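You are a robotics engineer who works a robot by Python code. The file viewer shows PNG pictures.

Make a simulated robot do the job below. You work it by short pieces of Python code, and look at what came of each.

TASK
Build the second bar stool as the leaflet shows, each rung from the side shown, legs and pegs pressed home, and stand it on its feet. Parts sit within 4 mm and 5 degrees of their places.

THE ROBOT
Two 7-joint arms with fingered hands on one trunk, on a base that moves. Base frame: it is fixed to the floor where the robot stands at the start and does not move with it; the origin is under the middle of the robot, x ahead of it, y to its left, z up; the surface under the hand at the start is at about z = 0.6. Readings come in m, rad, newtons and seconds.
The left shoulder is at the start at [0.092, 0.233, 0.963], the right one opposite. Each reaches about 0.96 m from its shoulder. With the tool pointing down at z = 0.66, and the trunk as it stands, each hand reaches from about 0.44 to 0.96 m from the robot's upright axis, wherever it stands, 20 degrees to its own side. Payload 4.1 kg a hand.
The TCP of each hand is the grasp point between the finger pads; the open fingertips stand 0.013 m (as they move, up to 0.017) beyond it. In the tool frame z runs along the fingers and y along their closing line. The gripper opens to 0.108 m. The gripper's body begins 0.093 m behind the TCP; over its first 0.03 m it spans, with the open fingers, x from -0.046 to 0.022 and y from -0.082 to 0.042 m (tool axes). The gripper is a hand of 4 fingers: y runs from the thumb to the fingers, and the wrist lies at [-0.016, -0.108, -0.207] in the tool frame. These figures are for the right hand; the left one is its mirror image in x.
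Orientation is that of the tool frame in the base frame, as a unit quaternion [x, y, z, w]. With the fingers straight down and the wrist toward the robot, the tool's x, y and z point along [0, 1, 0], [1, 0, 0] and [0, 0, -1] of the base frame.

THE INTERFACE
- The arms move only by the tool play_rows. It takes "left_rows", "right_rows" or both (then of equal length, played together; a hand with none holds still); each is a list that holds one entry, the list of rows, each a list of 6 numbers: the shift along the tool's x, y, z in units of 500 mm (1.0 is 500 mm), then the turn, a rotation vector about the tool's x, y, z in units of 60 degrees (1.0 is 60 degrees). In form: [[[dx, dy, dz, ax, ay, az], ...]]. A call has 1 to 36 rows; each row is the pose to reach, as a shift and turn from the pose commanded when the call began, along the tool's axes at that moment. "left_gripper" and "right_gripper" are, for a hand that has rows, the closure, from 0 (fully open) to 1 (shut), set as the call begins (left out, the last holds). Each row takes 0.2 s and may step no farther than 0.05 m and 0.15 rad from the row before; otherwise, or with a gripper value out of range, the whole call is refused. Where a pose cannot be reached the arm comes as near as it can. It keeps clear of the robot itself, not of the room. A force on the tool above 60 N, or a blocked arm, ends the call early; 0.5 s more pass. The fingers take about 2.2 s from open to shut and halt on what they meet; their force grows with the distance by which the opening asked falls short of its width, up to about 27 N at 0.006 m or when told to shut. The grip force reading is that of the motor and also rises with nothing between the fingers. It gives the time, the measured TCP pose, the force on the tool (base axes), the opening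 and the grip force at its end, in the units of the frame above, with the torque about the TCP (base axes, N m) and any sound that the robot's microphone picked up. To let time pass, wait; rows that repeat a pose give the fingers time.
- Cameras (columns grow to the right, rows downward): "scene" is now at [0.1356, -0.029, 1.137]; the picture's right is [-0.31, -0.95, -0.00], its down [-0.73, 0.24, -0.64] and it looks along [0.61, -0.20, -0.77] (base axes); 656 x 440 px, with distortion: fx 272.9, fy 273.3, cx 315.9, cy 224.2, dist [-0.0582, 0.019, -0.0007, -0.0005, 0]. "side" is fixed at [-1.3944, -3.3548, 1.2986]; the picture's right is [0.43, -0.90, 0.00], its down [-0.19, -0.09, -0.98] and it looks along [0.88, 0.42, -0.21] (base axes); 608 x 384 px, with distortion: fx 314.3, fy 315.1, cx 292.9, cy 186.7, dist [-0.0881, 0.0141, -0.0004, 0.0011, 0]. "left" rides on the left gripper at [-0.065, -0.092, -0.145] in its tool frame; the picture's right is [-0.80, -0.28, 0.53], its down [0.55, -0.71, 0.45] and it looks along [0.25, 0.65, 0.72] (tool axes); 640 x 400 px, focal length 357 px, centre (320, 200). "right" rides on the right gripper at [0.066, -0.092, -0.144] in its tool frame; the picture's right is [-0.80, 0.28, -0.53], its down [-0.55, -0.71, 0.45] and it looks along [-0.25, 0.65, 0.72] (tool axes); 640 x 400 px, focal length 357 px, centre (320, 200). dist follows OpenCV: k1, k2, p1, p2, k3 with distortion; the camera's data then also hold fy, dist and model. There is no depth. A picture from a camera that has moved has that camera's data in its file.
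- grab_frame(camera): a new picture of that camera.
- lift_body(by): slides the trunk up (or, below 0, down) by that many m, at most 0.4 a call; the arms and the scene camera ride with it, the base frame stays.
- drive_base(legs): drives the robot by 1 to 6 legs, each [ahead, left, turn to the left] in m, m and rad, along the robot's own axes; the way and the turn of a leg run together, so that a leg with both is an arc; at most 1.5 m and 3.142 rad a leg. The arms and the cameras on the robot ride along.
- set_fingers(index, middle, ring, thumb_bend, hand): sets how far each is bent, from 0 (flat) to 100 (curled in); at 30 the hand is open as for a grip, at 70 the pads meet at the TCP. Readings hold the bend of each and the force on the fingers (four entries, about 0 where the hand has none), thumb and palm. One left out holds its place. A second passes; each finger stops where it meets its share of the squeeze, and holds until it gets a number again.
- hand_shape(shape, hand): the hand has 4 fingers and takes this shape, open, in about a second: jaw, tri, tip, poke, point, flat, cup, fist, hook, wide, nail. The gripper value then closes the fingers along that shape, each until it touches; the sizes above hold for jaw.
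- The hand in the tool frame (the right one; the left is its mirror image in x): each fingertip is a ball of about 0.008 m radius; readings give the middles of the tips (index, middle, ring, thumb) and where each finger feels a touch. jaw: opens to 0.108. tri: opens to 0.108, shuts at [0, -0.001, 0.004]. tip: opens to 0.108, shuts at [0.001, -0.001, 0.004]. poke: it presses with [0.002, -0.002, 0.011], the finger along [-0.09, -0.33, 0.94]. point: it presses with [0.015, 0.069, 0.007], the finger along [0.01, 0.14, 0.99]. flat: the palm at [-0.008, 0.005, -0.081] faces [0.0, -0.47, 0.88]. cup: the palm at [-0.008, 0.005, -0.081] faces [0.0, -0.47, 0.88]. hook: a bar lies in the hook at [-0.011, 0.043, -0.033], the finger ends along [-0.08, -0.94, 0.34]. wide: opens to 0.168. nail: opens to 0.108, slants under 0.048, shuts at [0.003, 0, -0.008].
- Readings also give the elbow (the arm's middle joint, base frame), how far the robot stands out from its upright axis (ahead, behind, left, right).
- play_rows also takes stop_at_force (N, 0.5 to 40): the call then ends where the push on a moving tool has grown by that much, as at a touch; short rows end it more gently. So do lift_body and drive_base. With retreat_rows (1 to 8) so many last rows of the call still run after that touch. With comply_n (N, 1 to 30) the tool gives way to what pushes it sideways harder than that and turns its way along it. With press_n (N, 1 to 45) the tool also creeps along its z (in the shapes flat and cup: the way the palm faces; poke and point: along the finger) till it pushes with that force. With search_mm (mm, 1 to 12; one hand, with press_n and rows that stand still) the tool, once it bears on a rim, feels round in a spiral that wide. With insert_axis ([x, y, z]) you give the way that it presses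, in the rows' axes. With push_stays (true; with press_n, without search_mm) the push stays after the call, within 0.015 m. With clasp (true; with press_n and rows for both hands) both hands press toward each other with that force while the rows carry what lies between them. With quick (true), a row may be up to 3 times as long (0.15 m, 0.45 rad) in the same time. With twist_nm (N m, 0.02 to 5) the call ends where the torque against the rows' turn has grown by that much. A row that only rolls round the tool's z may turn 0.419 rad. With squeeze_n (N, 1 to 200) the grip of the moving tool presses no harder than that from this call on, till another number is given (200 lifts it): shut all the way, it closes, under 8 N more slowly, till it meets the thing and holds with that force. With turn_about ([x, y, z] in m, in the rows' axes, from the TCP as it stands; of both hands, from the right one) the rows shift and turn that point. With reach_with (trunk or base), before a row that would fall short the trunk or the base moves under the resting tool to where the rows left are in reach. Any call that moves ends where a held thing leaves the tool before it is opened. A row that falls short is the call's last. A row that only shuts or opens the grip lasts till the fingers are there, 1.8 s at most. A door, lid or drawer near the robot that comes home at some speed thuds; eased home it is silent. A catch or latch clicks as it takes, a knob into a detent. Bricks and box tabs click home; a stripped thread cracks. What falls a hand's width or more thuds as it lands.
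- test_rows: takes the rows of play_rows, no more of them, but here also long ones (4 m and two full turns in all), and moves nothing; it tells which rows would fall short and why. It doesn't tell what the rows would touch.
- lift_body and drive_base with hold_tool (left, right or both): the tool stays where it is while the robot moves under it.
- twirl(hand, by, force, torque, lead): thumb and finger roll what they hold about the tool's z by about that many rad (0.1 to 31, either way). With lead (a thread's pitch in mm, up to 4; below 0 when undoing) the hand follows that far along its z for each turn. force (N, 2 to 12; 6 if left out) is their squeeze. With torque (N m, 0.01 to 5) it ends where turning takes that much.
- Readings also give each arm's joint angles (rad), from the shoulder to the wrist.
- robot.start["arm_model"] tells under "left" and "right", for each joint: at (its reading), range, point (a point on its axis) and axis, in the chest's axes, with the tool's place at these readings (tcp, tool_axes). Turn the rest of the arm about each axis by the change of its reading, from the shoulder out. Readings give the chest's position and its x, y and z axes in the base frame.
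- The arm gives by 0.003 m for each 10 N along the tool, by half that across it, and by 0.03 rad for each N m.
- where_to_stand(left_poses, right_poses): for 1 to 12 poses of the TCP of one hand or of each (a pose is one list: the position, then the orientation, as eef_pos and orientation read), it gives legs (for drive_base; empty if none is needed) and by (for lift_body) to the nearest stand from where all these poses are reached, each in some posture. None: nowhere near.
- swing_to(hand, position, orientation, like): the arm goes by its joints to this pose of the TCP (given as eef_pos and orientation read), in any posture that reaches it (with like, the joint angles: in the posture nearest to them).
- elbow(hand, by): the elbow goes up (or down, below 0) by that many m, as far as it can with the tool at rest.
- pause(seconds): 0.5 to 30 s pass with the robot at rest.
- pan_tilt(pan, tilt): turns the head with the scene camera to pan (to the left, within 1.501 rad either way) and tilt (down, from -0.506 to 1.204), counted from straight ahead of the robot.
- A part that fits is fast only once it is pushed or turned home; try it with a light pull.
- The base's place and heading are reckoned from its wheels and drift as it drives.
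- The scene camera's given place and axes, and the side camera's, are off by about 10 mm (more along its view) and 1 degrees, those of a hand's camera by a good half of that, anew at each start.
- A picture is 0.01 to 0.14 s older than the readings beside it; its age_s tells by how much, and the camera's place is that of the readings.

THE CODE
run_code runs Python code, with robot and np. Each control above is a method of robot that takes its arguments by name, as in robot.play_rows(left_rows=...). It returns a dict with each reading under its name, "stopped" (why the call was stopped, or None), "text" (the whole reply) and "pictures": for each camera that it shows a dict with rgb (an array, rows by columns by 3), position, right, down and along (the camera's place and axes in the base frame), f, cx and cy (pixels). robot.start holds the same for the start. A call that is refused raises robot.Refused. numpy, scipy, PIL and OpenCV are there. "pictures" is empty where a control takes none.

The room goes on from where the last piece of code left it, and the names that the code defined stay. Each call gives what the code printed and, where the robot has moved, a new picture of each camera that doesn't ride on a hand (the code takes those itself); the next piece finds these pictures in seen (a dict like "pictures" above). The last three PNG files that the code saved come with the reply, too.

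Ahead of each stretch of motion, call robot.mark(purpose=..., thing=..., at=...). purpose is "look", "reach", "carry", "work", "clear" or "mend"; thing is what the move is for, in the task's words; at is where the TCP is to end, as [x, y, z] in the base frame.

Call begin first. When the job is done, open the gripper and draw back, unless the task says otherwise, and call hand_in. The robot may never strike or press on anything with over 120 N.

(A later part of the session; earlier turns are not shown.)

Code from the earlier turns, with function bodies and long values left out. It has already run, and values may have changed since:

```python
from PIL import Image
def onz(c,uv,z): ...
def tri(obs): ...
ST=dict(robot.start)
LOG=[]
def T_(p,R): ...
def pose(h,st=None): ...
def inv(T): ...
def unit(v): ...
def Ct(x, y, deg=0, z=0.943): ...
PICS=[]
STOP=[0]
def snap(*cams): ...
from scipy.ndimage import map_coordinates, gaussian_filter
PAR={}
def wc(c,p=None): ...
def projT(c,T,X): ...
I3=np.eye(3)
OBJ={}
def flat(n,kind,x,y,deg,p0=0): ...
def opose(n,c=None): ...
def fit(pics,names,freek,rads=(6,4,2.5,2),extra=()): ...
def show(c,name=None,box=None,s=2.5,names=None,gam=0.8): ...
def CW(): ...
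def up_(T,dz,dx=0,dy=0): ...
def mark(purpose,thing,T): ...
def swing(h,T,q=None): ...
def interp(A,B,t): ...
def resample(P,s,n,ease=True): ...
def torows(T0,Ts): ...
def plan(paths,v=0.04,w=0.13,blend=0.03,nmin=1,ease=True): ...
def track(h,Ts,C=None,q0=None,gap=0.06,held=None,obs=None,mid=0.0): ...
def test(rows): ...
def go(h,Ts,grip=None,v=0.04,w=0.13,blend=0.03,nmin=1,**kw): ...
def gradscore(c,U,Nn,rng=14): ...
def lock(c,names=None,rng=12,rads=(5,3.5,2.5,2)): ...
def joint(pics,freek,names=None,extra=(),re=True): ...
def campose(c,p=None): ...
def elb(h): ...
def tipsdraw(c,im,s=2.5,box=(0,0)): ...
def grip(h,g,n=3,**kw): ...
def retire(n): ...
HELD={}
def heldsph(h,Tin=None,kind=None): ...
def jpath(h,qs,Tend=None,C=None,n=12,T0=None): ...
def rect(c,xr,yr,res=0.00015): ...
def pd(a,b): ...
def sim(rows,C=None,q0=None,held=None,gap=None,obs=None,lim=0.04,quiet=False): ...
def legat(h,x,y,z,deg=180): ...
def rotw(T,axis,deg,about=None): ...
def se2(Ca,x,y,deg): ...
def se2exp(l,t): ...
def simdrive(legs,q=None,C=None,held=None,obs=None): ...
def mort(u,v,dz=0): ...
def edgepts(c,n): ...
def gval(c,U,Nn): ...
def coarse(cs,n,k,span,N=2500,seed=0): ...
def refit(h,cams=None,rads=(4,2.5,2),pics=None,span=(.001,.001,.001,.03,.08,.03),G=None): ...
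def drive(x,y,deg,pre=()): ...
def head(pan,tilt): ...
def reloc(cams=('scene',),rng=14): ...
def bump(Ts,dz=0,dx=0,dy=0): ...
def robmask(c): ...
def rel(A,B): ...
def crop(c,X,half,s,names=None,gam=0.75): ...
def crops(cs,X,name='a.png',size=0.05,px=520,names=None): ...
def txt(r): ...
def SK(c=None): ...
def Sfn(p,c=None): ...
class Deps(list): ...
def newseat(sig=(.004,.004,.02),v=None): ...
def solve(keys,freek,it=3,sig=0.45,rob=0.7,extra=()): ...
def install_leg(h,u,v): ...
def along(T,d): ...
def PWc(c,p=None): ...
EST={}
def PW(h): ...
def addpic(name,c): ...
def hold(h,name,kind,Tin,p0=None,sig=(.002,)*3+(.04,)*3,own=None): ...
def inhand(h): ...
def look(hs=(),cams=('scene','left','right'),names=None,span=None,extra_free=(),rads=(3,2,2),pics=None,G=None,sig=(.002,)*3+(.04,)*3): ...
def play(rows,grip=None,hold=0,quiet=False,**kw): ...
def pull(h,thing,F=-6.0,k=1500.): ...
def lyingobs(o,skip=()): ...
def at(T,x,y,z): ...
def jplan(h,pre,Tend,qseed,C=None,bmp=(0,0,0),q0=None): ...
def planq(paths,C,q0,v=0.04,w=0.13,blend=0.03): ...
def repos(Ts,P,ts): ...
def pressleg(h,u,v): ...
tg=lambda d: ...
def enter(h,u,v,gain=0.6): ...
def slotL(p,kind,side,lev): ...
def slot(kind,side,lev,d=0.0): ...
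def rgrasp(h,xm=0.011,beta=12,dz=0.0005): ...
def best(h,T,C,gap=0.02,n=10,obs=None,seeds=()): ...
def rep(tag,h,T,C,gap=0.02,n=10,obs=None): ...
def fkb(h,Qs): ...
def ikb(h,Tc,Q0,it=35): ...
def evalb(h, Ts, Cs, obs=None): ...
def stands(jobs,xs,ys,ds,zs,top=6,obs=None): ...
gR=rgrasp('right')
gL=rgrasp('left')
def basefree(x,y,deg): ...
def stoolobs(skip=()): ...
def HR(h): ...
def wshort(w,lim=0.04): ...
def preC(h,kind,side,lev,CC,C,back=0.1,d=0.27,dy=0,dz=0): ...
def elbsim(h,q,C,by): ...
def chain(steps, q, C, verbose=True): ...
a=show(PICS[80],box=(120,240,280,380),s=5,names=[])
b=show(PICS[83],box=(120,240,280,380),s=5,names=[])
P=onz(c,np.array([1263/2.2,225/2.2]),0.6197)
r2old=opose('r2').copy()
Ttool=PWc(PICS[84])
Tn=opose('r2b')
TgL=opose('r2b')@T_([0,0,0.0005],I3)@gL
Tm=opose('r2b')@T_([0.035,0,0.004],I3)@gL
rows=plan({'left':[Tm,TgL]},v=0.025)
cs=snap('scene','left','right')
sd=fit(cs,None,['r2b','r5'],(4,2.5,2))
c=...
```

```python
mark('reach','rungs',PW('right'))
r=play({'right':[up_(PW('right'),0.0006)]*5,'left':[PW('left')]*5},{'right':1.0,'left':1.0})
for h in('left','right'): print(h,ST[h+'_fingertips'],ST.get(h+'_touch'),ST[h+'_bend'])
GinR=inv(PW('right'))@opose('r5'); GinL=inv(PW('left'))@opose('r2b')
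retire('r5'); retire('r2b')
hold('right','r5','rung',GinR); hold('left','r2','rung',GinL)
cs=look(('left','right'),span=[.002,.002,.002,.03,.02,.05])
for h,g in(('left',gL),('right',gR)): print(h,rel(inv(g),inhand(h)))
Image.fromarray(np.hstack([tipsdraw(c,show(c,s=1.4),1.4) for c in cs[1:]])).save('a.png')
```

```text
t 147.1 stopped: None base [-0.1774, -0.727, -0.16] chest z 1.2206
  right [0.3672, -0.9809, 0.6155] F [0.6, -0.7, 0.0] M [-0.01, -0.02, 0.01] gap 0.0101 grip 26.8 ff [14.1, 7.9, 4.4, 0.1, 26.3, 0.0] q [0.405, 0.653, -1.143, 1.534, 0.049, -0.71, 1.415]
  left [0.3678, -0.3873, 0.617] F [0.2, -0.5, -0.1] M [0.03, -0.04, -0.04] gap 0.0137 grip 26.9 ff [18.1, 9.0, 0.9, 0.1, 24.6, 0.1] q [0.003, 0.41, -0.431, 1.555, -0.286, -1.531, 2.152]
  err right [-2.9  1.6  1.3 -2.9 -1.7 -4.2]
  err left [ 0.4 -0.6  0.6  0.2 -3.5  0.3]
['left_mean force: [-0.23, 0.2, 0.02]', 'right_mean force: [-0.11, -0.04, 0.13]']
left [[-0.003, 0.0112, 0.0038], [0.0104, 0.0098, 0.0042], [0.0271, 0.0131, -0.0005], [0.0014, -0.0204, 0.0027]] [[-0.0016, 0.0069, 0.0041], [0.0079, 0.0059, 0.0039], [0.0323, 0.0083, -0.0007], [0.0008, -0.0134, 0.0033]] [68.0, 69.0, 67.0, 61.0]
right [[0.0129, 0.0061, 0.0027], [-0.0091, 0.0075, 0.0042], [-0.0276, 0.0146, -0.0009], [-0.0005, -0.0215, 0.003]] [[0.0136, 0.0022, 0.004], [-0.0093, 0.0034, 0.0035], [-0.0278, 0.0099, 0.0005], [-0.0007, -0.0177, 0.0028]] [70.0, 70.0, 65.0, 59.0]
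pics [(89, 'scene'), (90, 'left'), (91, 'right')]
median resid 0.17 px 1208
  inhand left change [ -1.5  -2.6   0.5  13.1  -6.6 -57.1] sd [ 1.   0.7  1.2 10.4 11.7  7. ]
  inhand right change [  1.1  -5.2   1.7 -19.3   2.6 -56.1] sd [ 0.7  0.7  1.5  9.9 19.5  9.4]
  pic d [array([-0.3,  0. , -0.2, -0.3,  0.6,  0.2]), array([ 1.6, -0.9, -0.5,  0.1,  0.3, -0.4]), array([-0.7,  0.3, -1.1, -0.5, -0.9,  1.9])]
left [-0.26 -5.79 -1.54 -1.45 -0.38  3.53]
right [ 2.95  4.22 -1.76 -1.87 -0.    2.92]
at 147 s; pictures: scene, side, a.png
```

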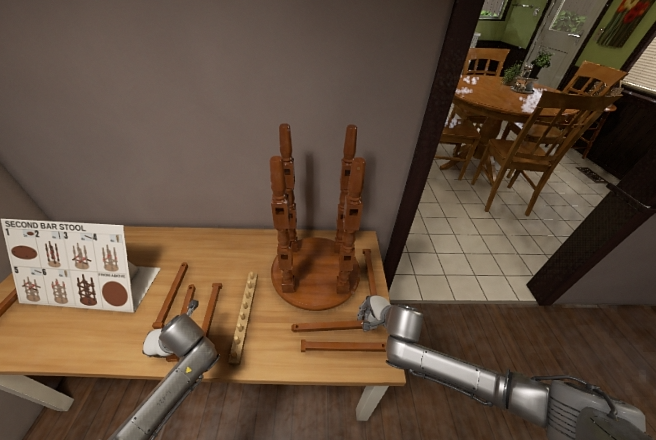

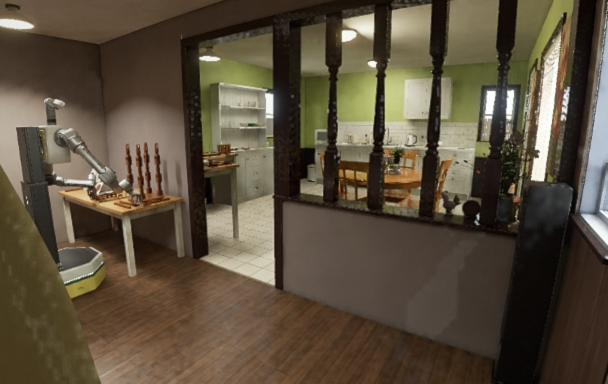

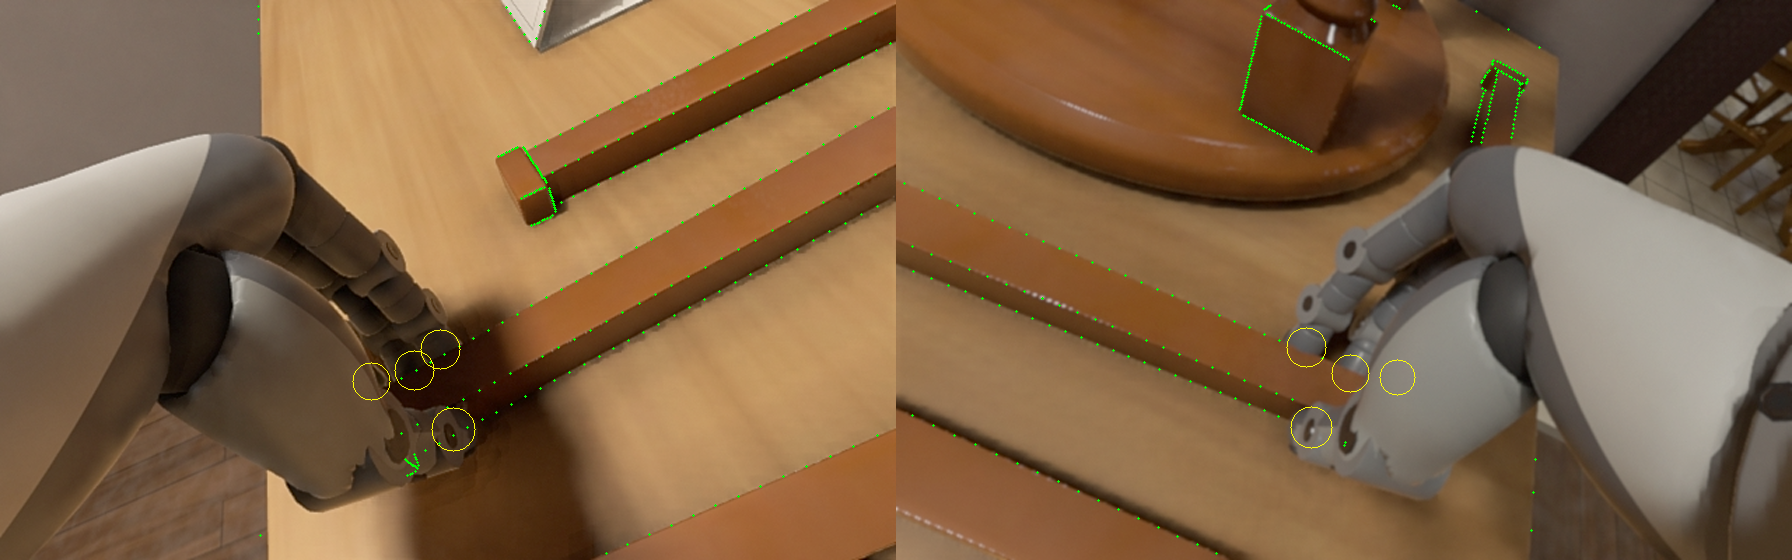

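```python
def SG(h,kind,side,lev,d,dy=0,dz=0): return slot(kind,side,lev,d)@T_([0,dy,dz],I3)@inv(inhand(h))
C1=CW(); CC=Ct(-0.16,-1.75,45,C1[2,3])
TR_=C1@T_([-0.08,-0.04,0],I3)@inv(CC)@SG('right','L',1,0,0.27); TL_=C1@T_([-0.08,0.04,0],I3)@inv(CC)@SG('left','H',1,0,0.27)
R0=PW('right'); L0=PW('left')
pR=[up_(R0,0.04),interp(R0,TR_,0.25).copy(),TR_]; pR[1][:3,3]=[0.10,-1.45,0.73]
pL=[up_(L0,0.05),TL_]
rows=plan({'right':pR,'left':pL},v=0.03); q,w,e,m=sim(rows,obs=stoolobs())
C=C1; legs=[]
for p in [(-0.42,-1.6,20),(-0.16,-1.75,45)]:
    l=se2(C,*p); legs.append(l); C=C@se2exp(l,1)
simdrive(legs,q,C1,obs=stoolobs())
if min(v[0] for k,v in w.items() if 'table' not in k and 'seat' not in k and 'held-arm' not in k or False)>0.015 if any('table' not in k and 'seat' not in k and 'held-arm' not in k for k in w) else True:
    mark('carry','rungs',TR_); r=play(rows)
    cs=look(('left','right'),span=[.001,.001,.001,.02,.06,.02])
    for h,g in(('left',gL),('right',gR)): print(h,rel(inv(g),inhand(h)))
    Image.fromarray(np.hstack([tipsdraw(c,show(c,s=1.4),1.4) for c in cs[1:]])).save('a.png'); show(cs[0],'b.png',s=2)
```

```text
sim right 13 rows err 0.0001 margin 0.32 [ 0.2   0.96 -0.82  2.19  0.12 -1.53  1.95] elb [-0.26 -1.71  0.99]
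  sim left 13 rows err 0.0002 margin 0.31 [-0.03  0.85 -0.37  2.2   0.14 -1.43  1.48] elb [-0.34 -0.65  0.96]
    {'l:held-table': (0.007, 4, 0), 'l:table': (0.038, 5, 0), 'r:held-table': (0.009, 4, 0), 'r:seat': (0.028, 4, 0), 'r:held-L-1-1': (0.023, 17, 10)}
  drive [[-0.074 -0.423  0.349]
 [ 0.14  -0.268  0.436]] {'r:L-1-1': (0.04, 53, 0.0)}
t 151.0 stopped: None base [-0.1774, -0.727, -0.16] chest z 1.2203
  right [0.2742, -1.1336, 0.7905] F [0.1, -0.2, -1.2] M [-0.04, 0.08, 0.02] gap 0.0094 grip 27.3 ff [11.5, 7.9, 3.4, 0.0, 23.0, 0.0] q [0.216, 0.958, -0.826, 2.19, 0.127, -1.543, 1.951]
  left [0.386, -0.4107, 0.8226] F [0.4, -0.5, -0.7] M [0.07, 0.04, 0.02] gap 0.0098 grip 27.1 ff [13.8, 8.6, 2.3, 0.0, 23.6, 0.0] q [-0.038, 0.869, -0.382, 2.211, 0.136, -1.428, 1.496]
  err right [-4.1 -0.6 -0.6  4.9 -1.9 -2.4]
  err left [ 1.9  1.4  3.2 -0.8 -6.2  3.3]
[]
pics [(92, 'scene'), (93, 'left'), (94, 'right')]
median resid 0.20 px 1318
  inhand left change [ -1.1   1.9   2.7   0.7 151.1 -25.2] sd [ 0.7  0.7  1.1 10.6 10.4  6.8]
  inhand right change [ -0.3   1.9  -0.2  22.8 -96.4  43.5] sd [ 1.4  0.8  1.4 20.2 14.2 11.7]
  pic d [array([-0.2,  0.3, -0.2,  0.1,  0.5,  0.2]), array([-0.7, -0.5,  0.4,  0.7,  1.8,  1.1]), array([-0.4,  1.5, -0.7, -0.8, -1.3, -1. ])]
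left [ 0.6  -4.39 -0.81 -1.51  8.26  5.04]
right [2.06 3.21 0.17 0.06 5.51 0.84]
at 151 s; pictures: scene, side, a.png, b.png
```

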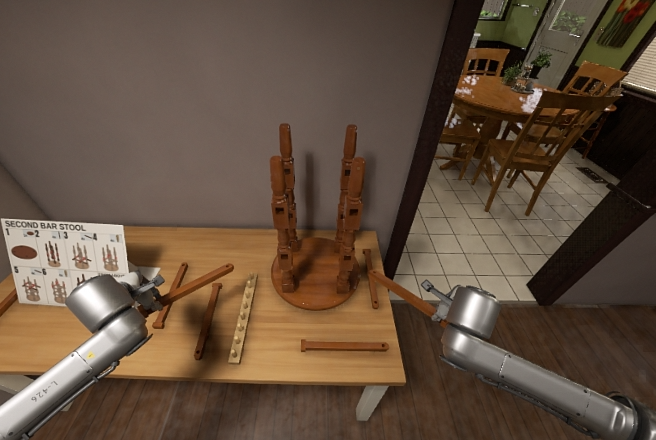

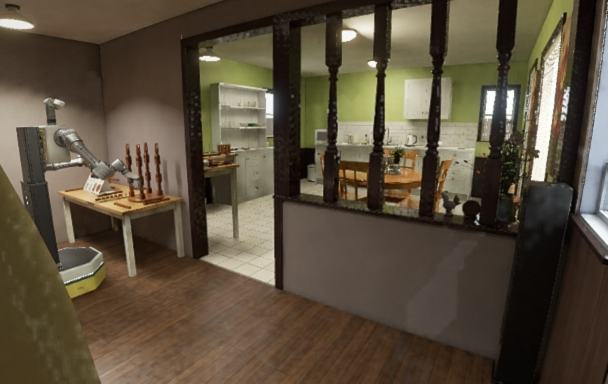

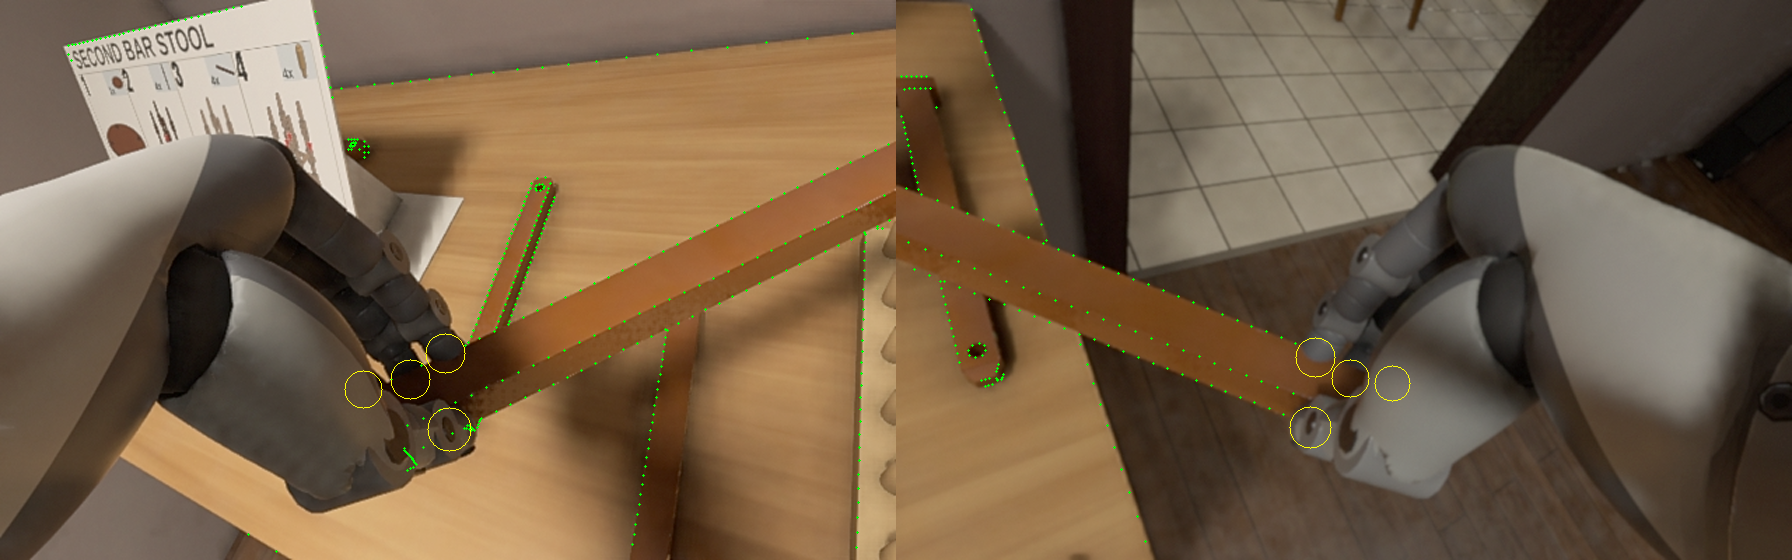

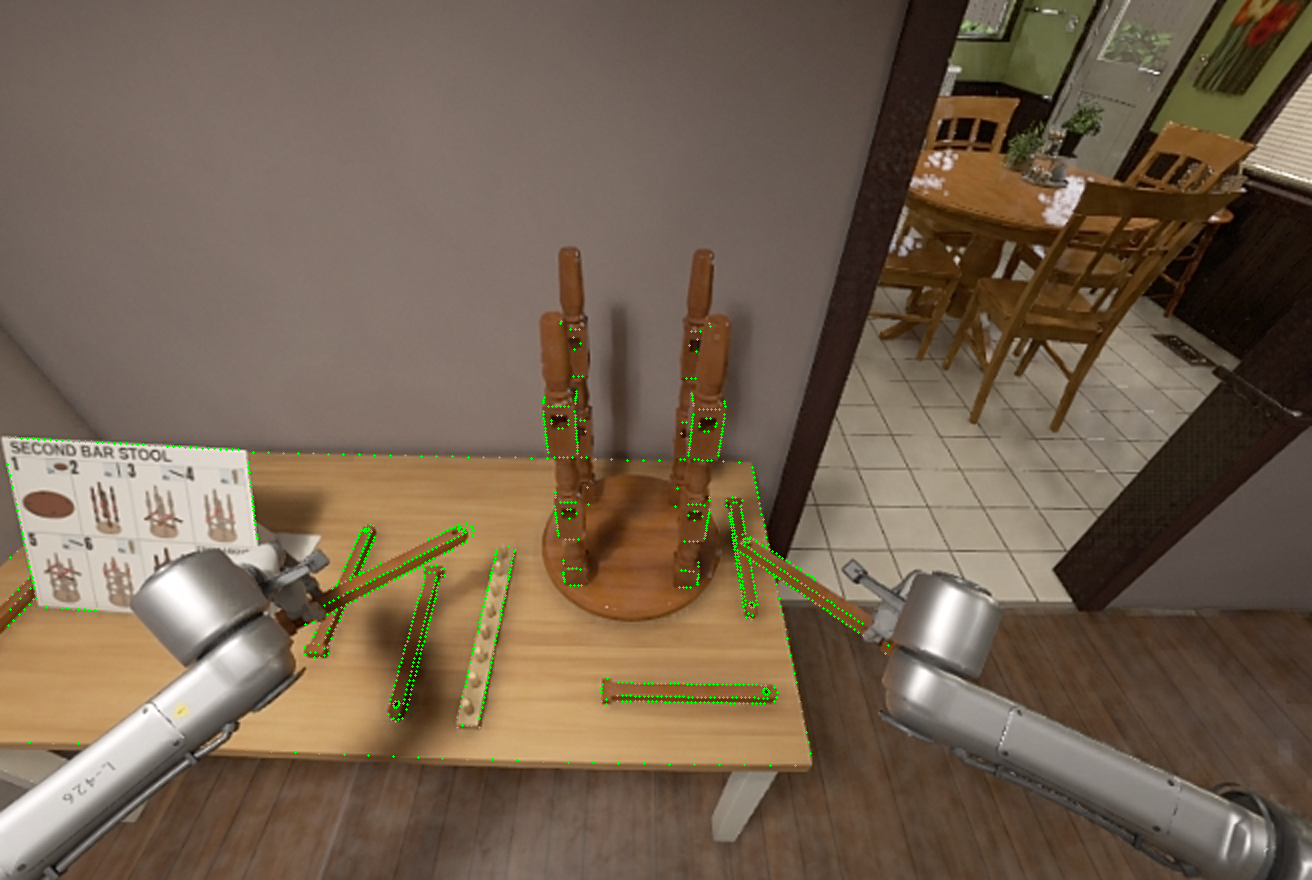

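```python
cs=look(('left','right'),span=[.002,.001,.001,.02,.03,.02],sig=(.003,)*3+(.08,)*3)
for h,g in(('left',gL),('right',gR)): print(h,rel(inv(g),inhand(h)))
print(np.abs(cs[1]['rgb'].astype(int)-PICS[93]['rgb']).mean(), np.abs(cs[2]['rgb'].astype(int)-PICS[94]['rgb']).mean())
a=show(cs[0],box=(130,240,260,330),s=6); b=show(cs[0],box=(350,240,480,330),s=6); Image.fromarray(np.hstack([a,b])).save('a.png')
```

```text
pics [(95, 'scene'), (96, 'left'), (97, 'right')]
median resid 0.19 px 1343
  inhand left change [-0.6 -0.4 -0.6 -0.2 12.5 -7.8] sd [ 1.   0.9  1.4 10.6 12.5  8. ]
  inhand right change [  1.1  -0.6  -0.7  33.5 -74.5  60.2] sd [ 1.6  0.9  1.6 20.5 13.  11.4]
  pic d [array([-0.2,  0.3, -0.3,  0.1,  0.5,  0.2]), array([-0.5, -0.6,  0.4,  0.6,  1.6,  1. ]), array([-0.4,  1.6, -0.7, -0.7, -1.3, -1. ])]
left [ 1.04 -4.99  0.16 -1.6   8.98  5.48]
right [ 2.78  4.99  2.55  2.83  9.75 -2.01]
8.855095052083334 6.885608072916667
at 151 s; pictures: a.png
```

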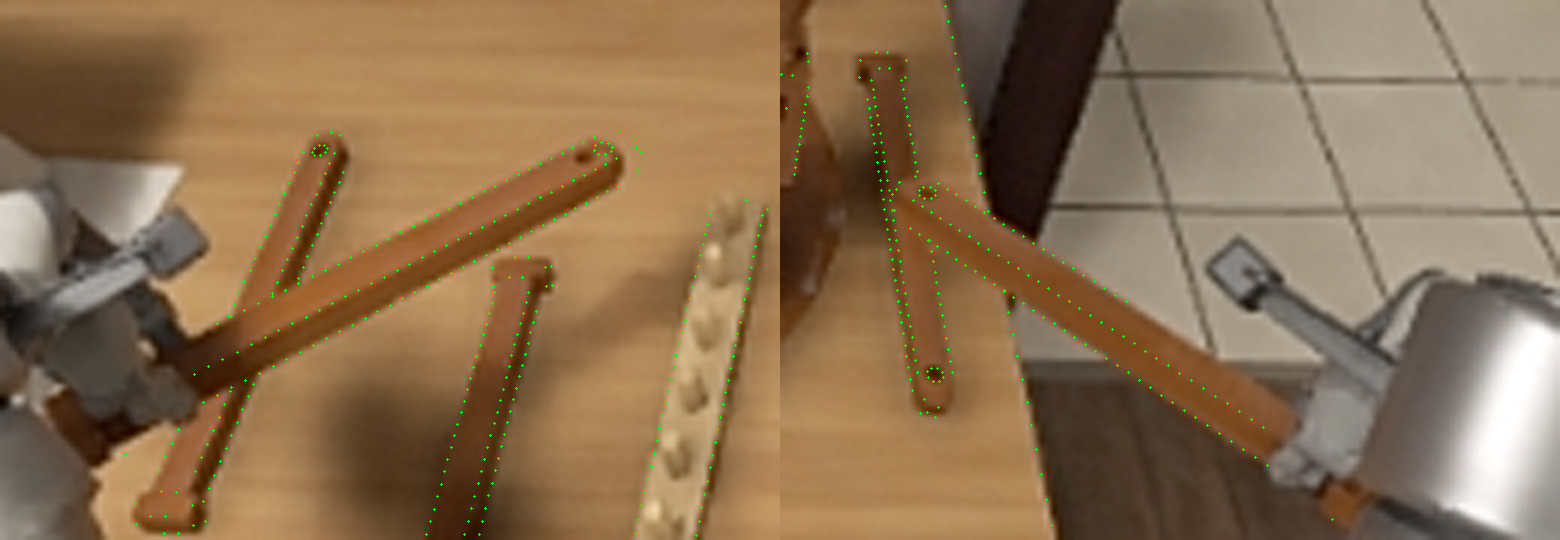

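```python
show(PICS[97],'a.png',s=2.2,gam=0.6,names=[HELD['right']]); show(PICS[96],'b.png',s=2.2,gam=0.6,names=[HELD['left']])
```

```text
at 151 s; pictures: a.png, b.png
```

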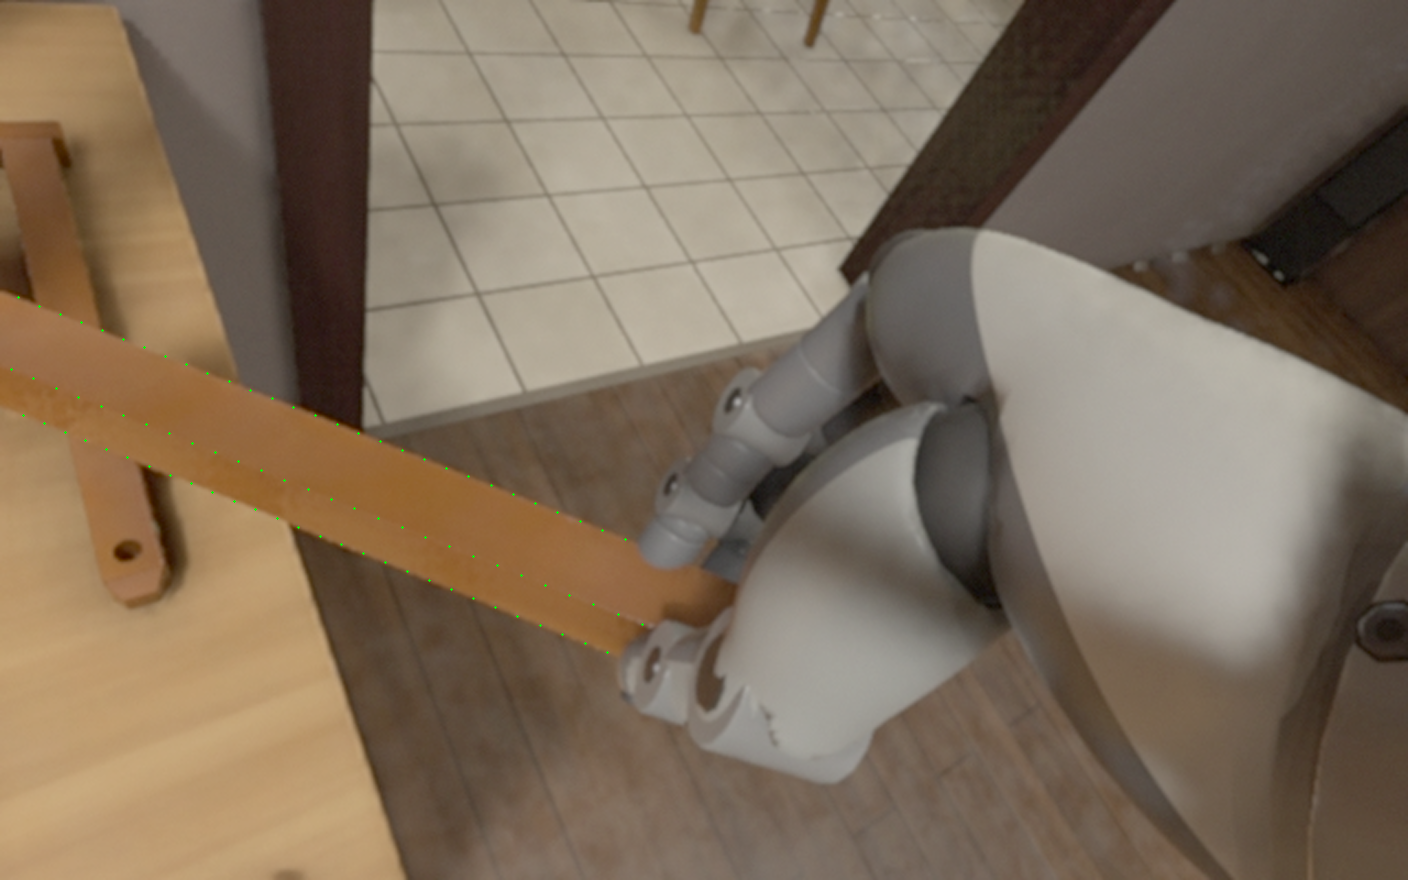

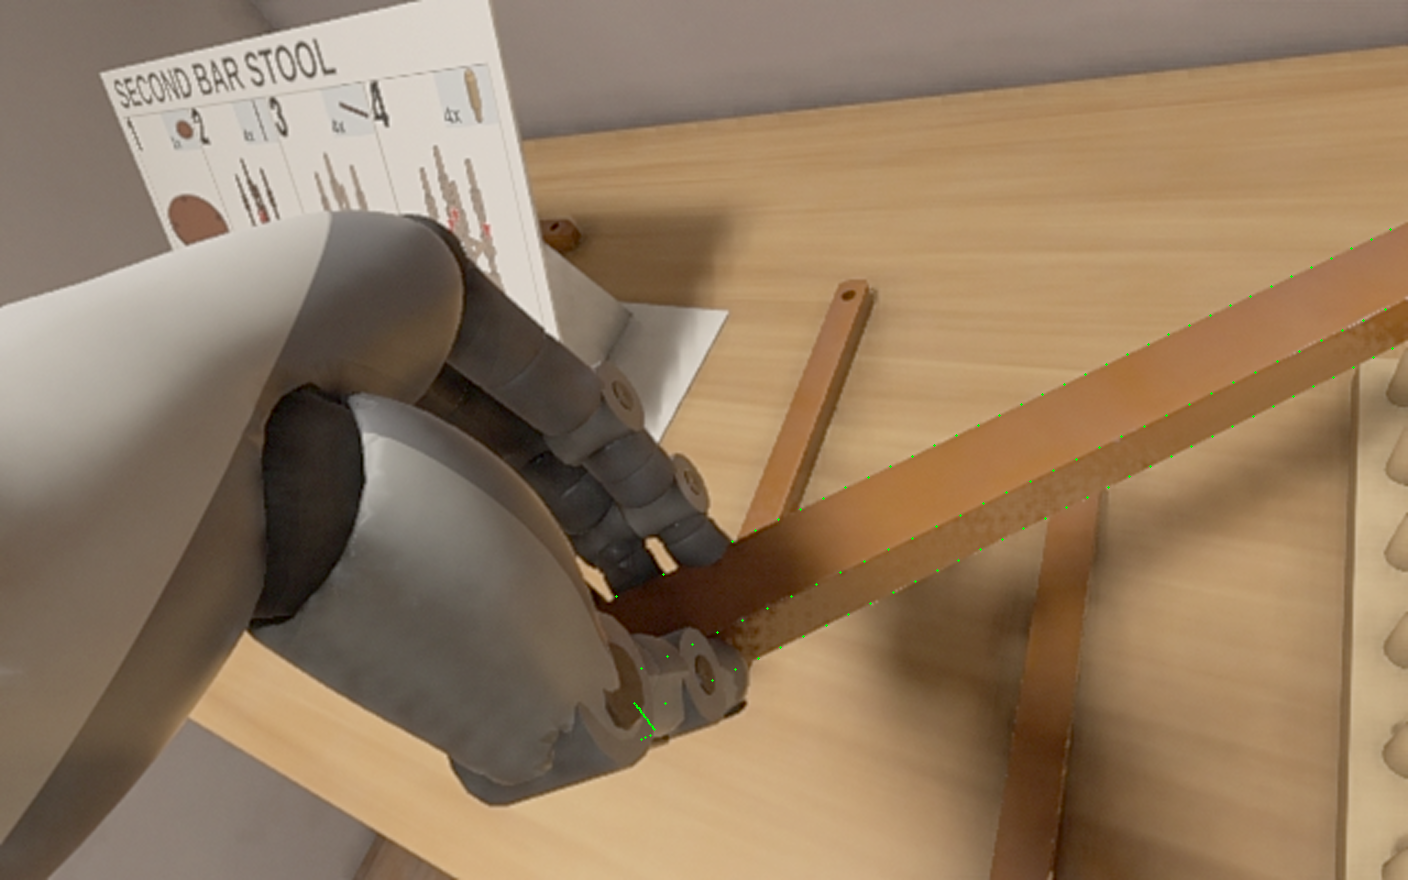

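```python
def holeL(): return np.array([PAR['rung'][3],0,PAR['rung'][1]/2,1.])
def findhole(c,n,along_=7,lat=1.5):
    robmask(c); T=opose(n,c); Tc=campose(c); X=(T@holeL())[:3]; u0=projT(c,Tc,X[None])[0]; du=unit(projT(c,Tc,(X+T[:3,0]*0.01)[None])[0]-u0); dn=np.array([-du[1],du[0]])
    g=np.log(c['rgb'].astype(float).sum(2)+20); rp=0.0048/np.linalg.norm(X-Tc[:3,3])*c['f']
    D=gaussian_filter(g,rp*0.45)-gaussian_filter(g,rp*1.0)
    a,b=np.meshgrid(np.arange(-along_,along_+.01,.1),np.arange(-lat,lat+.01,.1)); P=u0+a[...,None]*du+b[...,None]*dn
    v=map_coordinates(D,[P[...,1],P[...,0]],order=3); i=np.unravel_index(v.argmin(),v.shape); return P[i],v[i],P[i]-u0
def holeres(c,n,uv,s=0.3):
    def f(p):
        T=OBJ[n]['fn'](p,c); return (projT(c,campose(c,p),(T@holeL())[None,:3])[0]-uv)/s
    return (f,OBJ[n]['deps']+['pic%d'%c['id']])
for n in('r1','r3','r6','r7'): print(n,findhole(cs[0],n,3))
def refitR(cs,hs,uvs=None,extra_free=(),it=3,al=7):
    ex=[]
    for h in hs:
        if uvs and h in uvs and uvs[h] is None: continue
        uv,v,d=findhole(cs[0],HELD[h],al) if not(uvs and h in uvs) else (np.array(uvs[h]),0,0); print('  hole',h,np.round(uv,1),round(float(v),3),np.round(d,1)); ex.append(holeres(cs[0],HELD[h],uv))
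    for i in range(it): sd=fit(cs,None,[HELD[h] for h in HELD]+list(extra_free),(2.5,2),extra=ex)
    for h in hs: print('  ',h,rel(inv(gR if h=='right' else gL),inhand(h)),'sd',(sd[HELD[h]]*1000).round(1))
    print('   hole resid',[f(PAR).round(1) for f,_ in ex])
refitR(cs,('left','right'))
a=show(cs[0],box=(130,240,260,330),s=6); b=show(cs[0],box=(350,240,480,330),s=6); Image.fromarray(np.hstack([a,b])).save('a.png')
Image.fromarray(np.hstack([tipsdraw(c,show(c,s=1.4,gam=.6),1.4) for c in cs[1:]])).save('b.png')
```

```text
r1 (array([182.2387, 264.8655]), np.float64(-0.45822427170814295), array([-0.5691,  0.2934]))
r3 (array([197.1819, 351.6474]), np.float64(-0.5889135170211532), array([-0.4122, -0.0074]))
r6 (array([382.4765, 344.8666]), np.float64(-0.44178027148736887), array([-0.096, -0.401]))
r7 (array([375.247 , 301.7717]), np.float64(-0.4463517923424825), array([-0.1309, -0.1813]))
  hole left [226.6 265.8] -0.366 [-3.5  1.5]
  hole right [374.1 271.9] -0.226 [-0.   0.2]
median resid 0.19 px 1342
median resid 0.19 px 1329
median resid 0.18 px 1330
   left [-9.33 -5.89  1.5  -1.75  8.94  5.51] sd [ 1.1  0.9  1.5 10.5 11.6  8. ]
   right [ 2.84  5.09  2.83  2.87  9.9  -2.08] sd [ 1.5  0.9  1.6 21.1 12.6 11.4]
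   hole resid [array([ 1.1, -0. ]), array([ 0.1, -0.6])]
at 151 s; pictures: a.png, b.png
```

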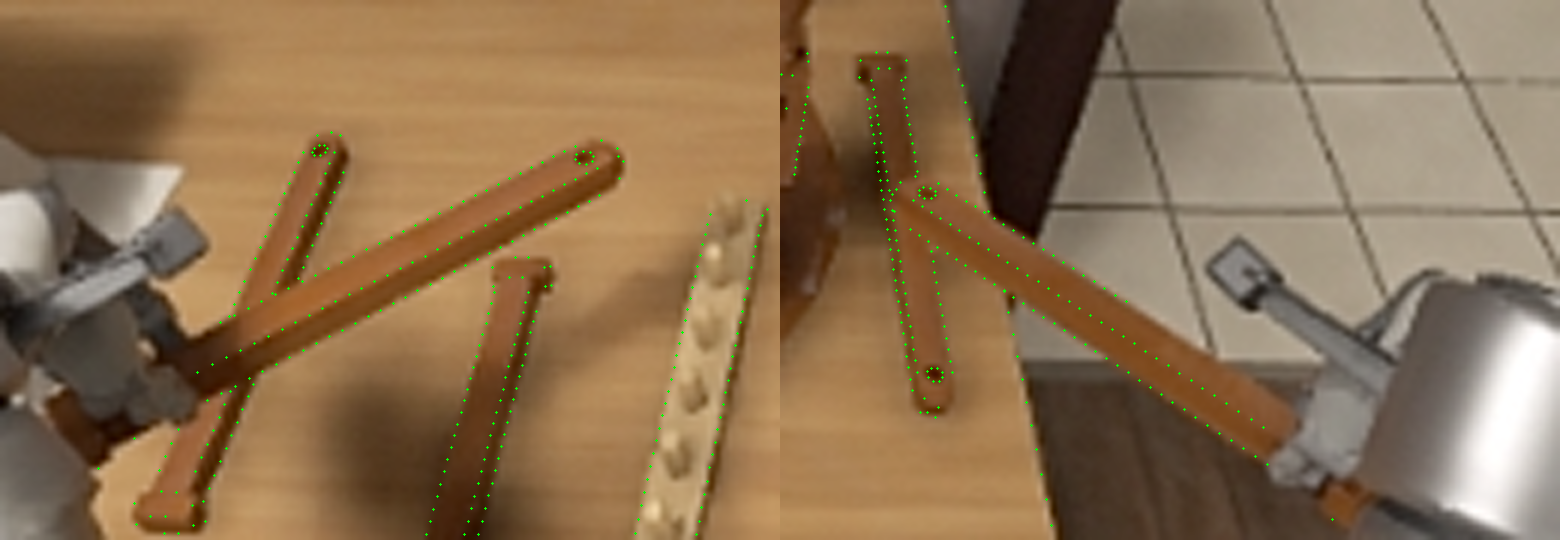

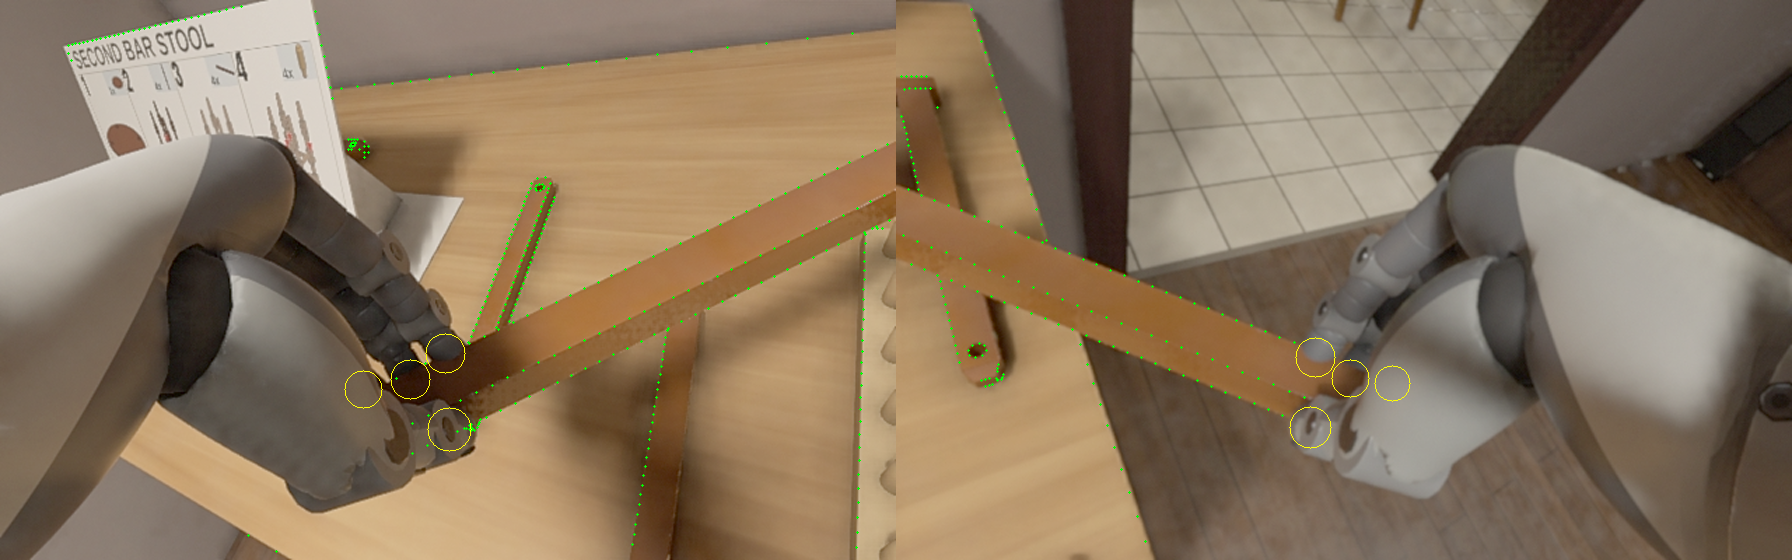

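```python
C=CW(); legs=[]
for p in [(-0.42,-1.6,20),(-0.16,-1.75,45)]:
    l=se2(C,*p); legs.append(l); C=C@se2exp(l,1)
simdrive(legs,obs=stoolobs())
mark('carry','rungs',C@inv(CW())@PW('right'))
r=drive(-0.16,-1.75,45,pre=[(-0.42,-1.6,20)])
cs=reloc(('scene',)); 
cs=look(('left','right'),span=[.001,.001,.001,.02,.04,.02],sig=(.002,)*3+(.06,)*3,extra_free=['stop%d'%STOP[0]])
refitR(cs,('left','right'),extra_free=['stop%d'%STOP[0]])
show(cs[0],'a.png',s=2.2); Image.fromarray(np.hstack([tipsdraw(c,show(c,s=1.4,gam=.6),1.4) for c in cs[1:]])).save('b.png')
```

```text
drive [[-0.074 -0.422  0.349]
 [ 0.14  -0.268  0.436]] {}
t 155.9 stopped: None base [-0.0135, -1.3404, 0.638] chest z 1.2207
  left [0.1572, -0.7158, 0.8237] F [-0.1, -1.1, -0.3] M [-0.01, 0.04, -0.02] gap 0.0096 grip 27.1 ff [15.3, 7.4, 5.7, 0.0, 25.3, 0.1] q [-0.038, 0.869, -0.382, 2.211, 0.136, -1.428, 1.496]
  right [0.5944, -1.3018, 0.7923] F [0.2, 0.4, 0.6] M [0.02, -0.01, 0.01] gap 0.0021 grip 27.3 ff [14.8, 22.7, 1.5, 0.0, 20.4, 0.0] q [0.211, 0.962, -0.822, 2.194, 0.129, -1.538, 1.953]
[] [-0.1596 -1.7489  1.2207]
pics [(98, 'scene')]
median resid 0.21 px 927
stop6 [0.0126 0.0167 0.0128] was [0.0104 0.0093 0.0163] sd [0.001  0.0009 0.0019] chest [-0.1584 -1.7413  1.2207] 45.50
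pics [(99, 'scene'), (100, 'left'), (101, 'right')]
median resid 0.21 px 1593
  inhand left change [ 0.2  0.1 -0.2  5.9 -7.9 -1.2] sd [ 1.1  0.7  1.2 10.  10.8  7.6]
  inhand right change [  0.3  -2.4   0.8 -11.5  71.6 -21.3] sd [ 1.7  0.9  1.7 32.3 16.4 19.9]
  pic d [array([ 0.6,  0.1,  0.4,  0.5,  0.9, -0.1]), array([ 0.4,  0.4, -0. ,  0.7,  2.4,  1.6]), array([-0.5, -0.3, -0. , -0.3, -1.3, -1. ])]
  hole left [226.6 265.6] -0.604 [-0.1 -0. ]
  hole right [374.8 270.8] -0.05 [1.9 1.9]
median resid 0.21 px 1587
median resid 0.21 px 1586
median resid 0.21 px 1589
   left [-9.83 -5.78  1.33 -2.08  8.4   5.41] sd [ 1.   0.7  1.2 10.  10.5  7.6]
   right [ 0.69  6.51  3.41  8.48  8.72 -2.53] sd [ 1.4  1.1  1.7 31.1 13.5 17.4]
   hole resid [array([0.3, 0.1]), array([-0.6,  0.1])]
at 156 s; pictures: scene, side, a.png, b.png
```

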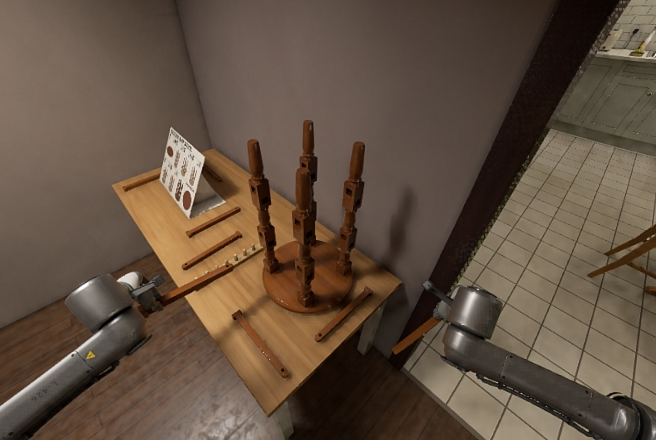

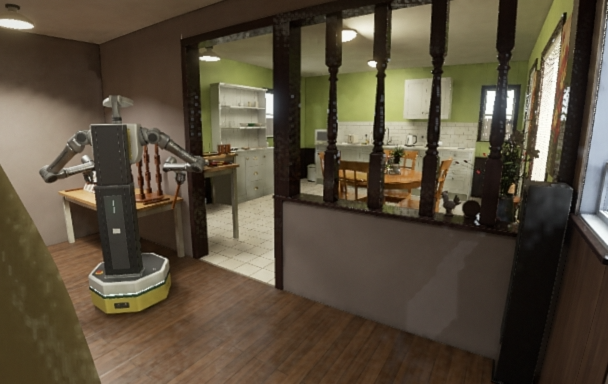

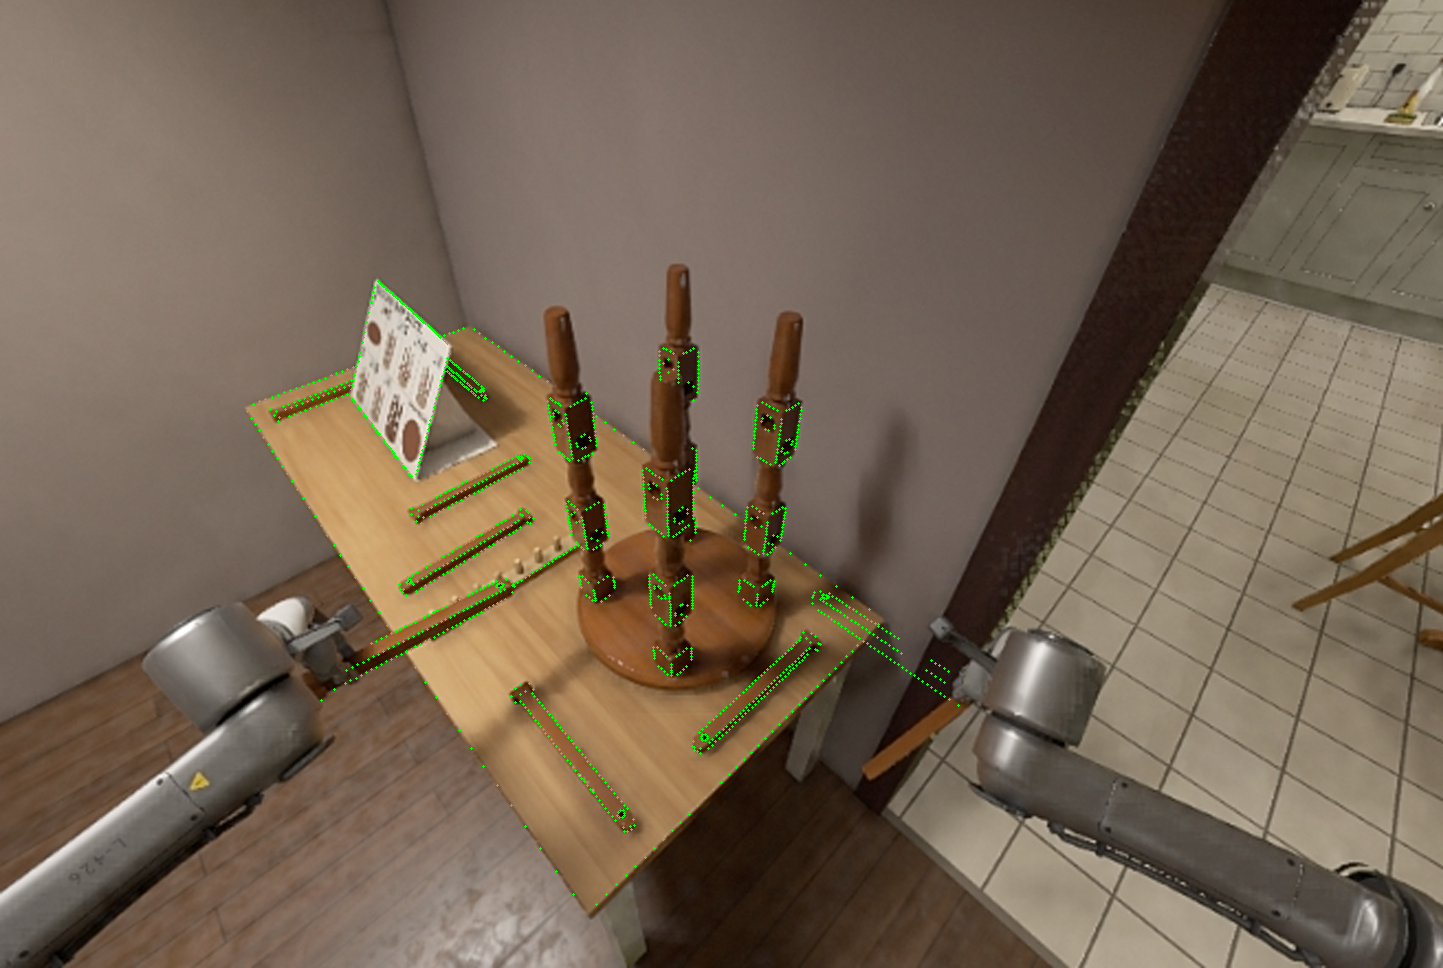

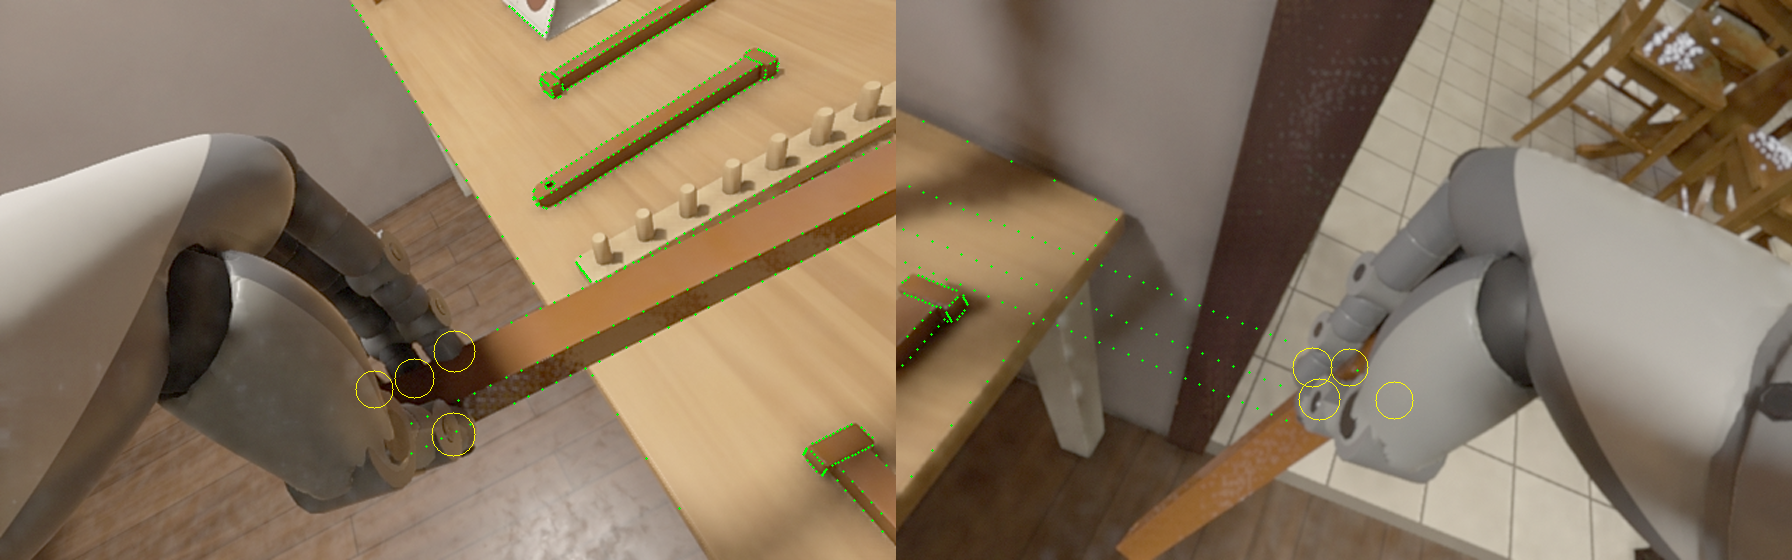

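```python
for h in('right','left'): print(h,ST[h+'_fingertips'],ST.get(h+'_touch'),ST[h+'_bend'],ST[h+'_finger forces'])
X,e=tri([(wc(cs[0]),(394.5,351)),(wc(cs[2]),(163,394))]); T=PW('right'); print(X,e,(inv(T)@np.r_[X,1]).round(4),T.round(3))
show(cs[2],'a.png',box=(120,180,440,400),s=4.5,names=[],gam=0.6); show(cs[0],'b.png',box=(380,260,520,370),s=8,names=[],gam=0.6)
```

```text
right [[0.0077, -0.0015, 0.0016], [-0.0092, 0.011, 0.0072], [-0.0282, 0.0029, -0.0018], [0.001, -0.0118, 0.001]] [[0.0016, -0.0041, 0.0019], [-0.0084, 0.0073, 0.0068], [-0.0224, 0.0135, -0.0089], [0.0, -0.0102, 0.0016]] [72.0, 66.0, 72.0, 64.0] [14.8, 22.7, 1.5, 0.0, 20.4, 0.0]
left [[-0.0087, 0.0086, 0.0038], [0.0104, 0.0077, 0.0038], [0.0264, 0.0108, -0.0002], [0.001, -0.0207, 0.0024]] [[-0.0092, 0.0068, 0.0048], [0.0075, 0.0053, 0.0046], [0.0314, 0.0096, -0.0013], [0.0012, -0.0147, 0.0028]] [69.0, 70.0, 69.0, 60.0] [15.3, 7.4, 5.7, 0.0, 25.3, 0.1]
[ 0.3722 -1.5627  0.5723] [array([-0.9, -0.7]), array([3.8, 0.8])] [-0.0019 -0.0526  0.2254  1.    ] [[ 0.043  0.999 -0.027  0.431]
 [ 0.978 -0.037  0.206 -1.609]
 [ 0.205 -0.035 -0.978  0.791]
 [ 0.     0.     0.     1.   ]]
at 156 s; pictures: a.png, b.png
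```

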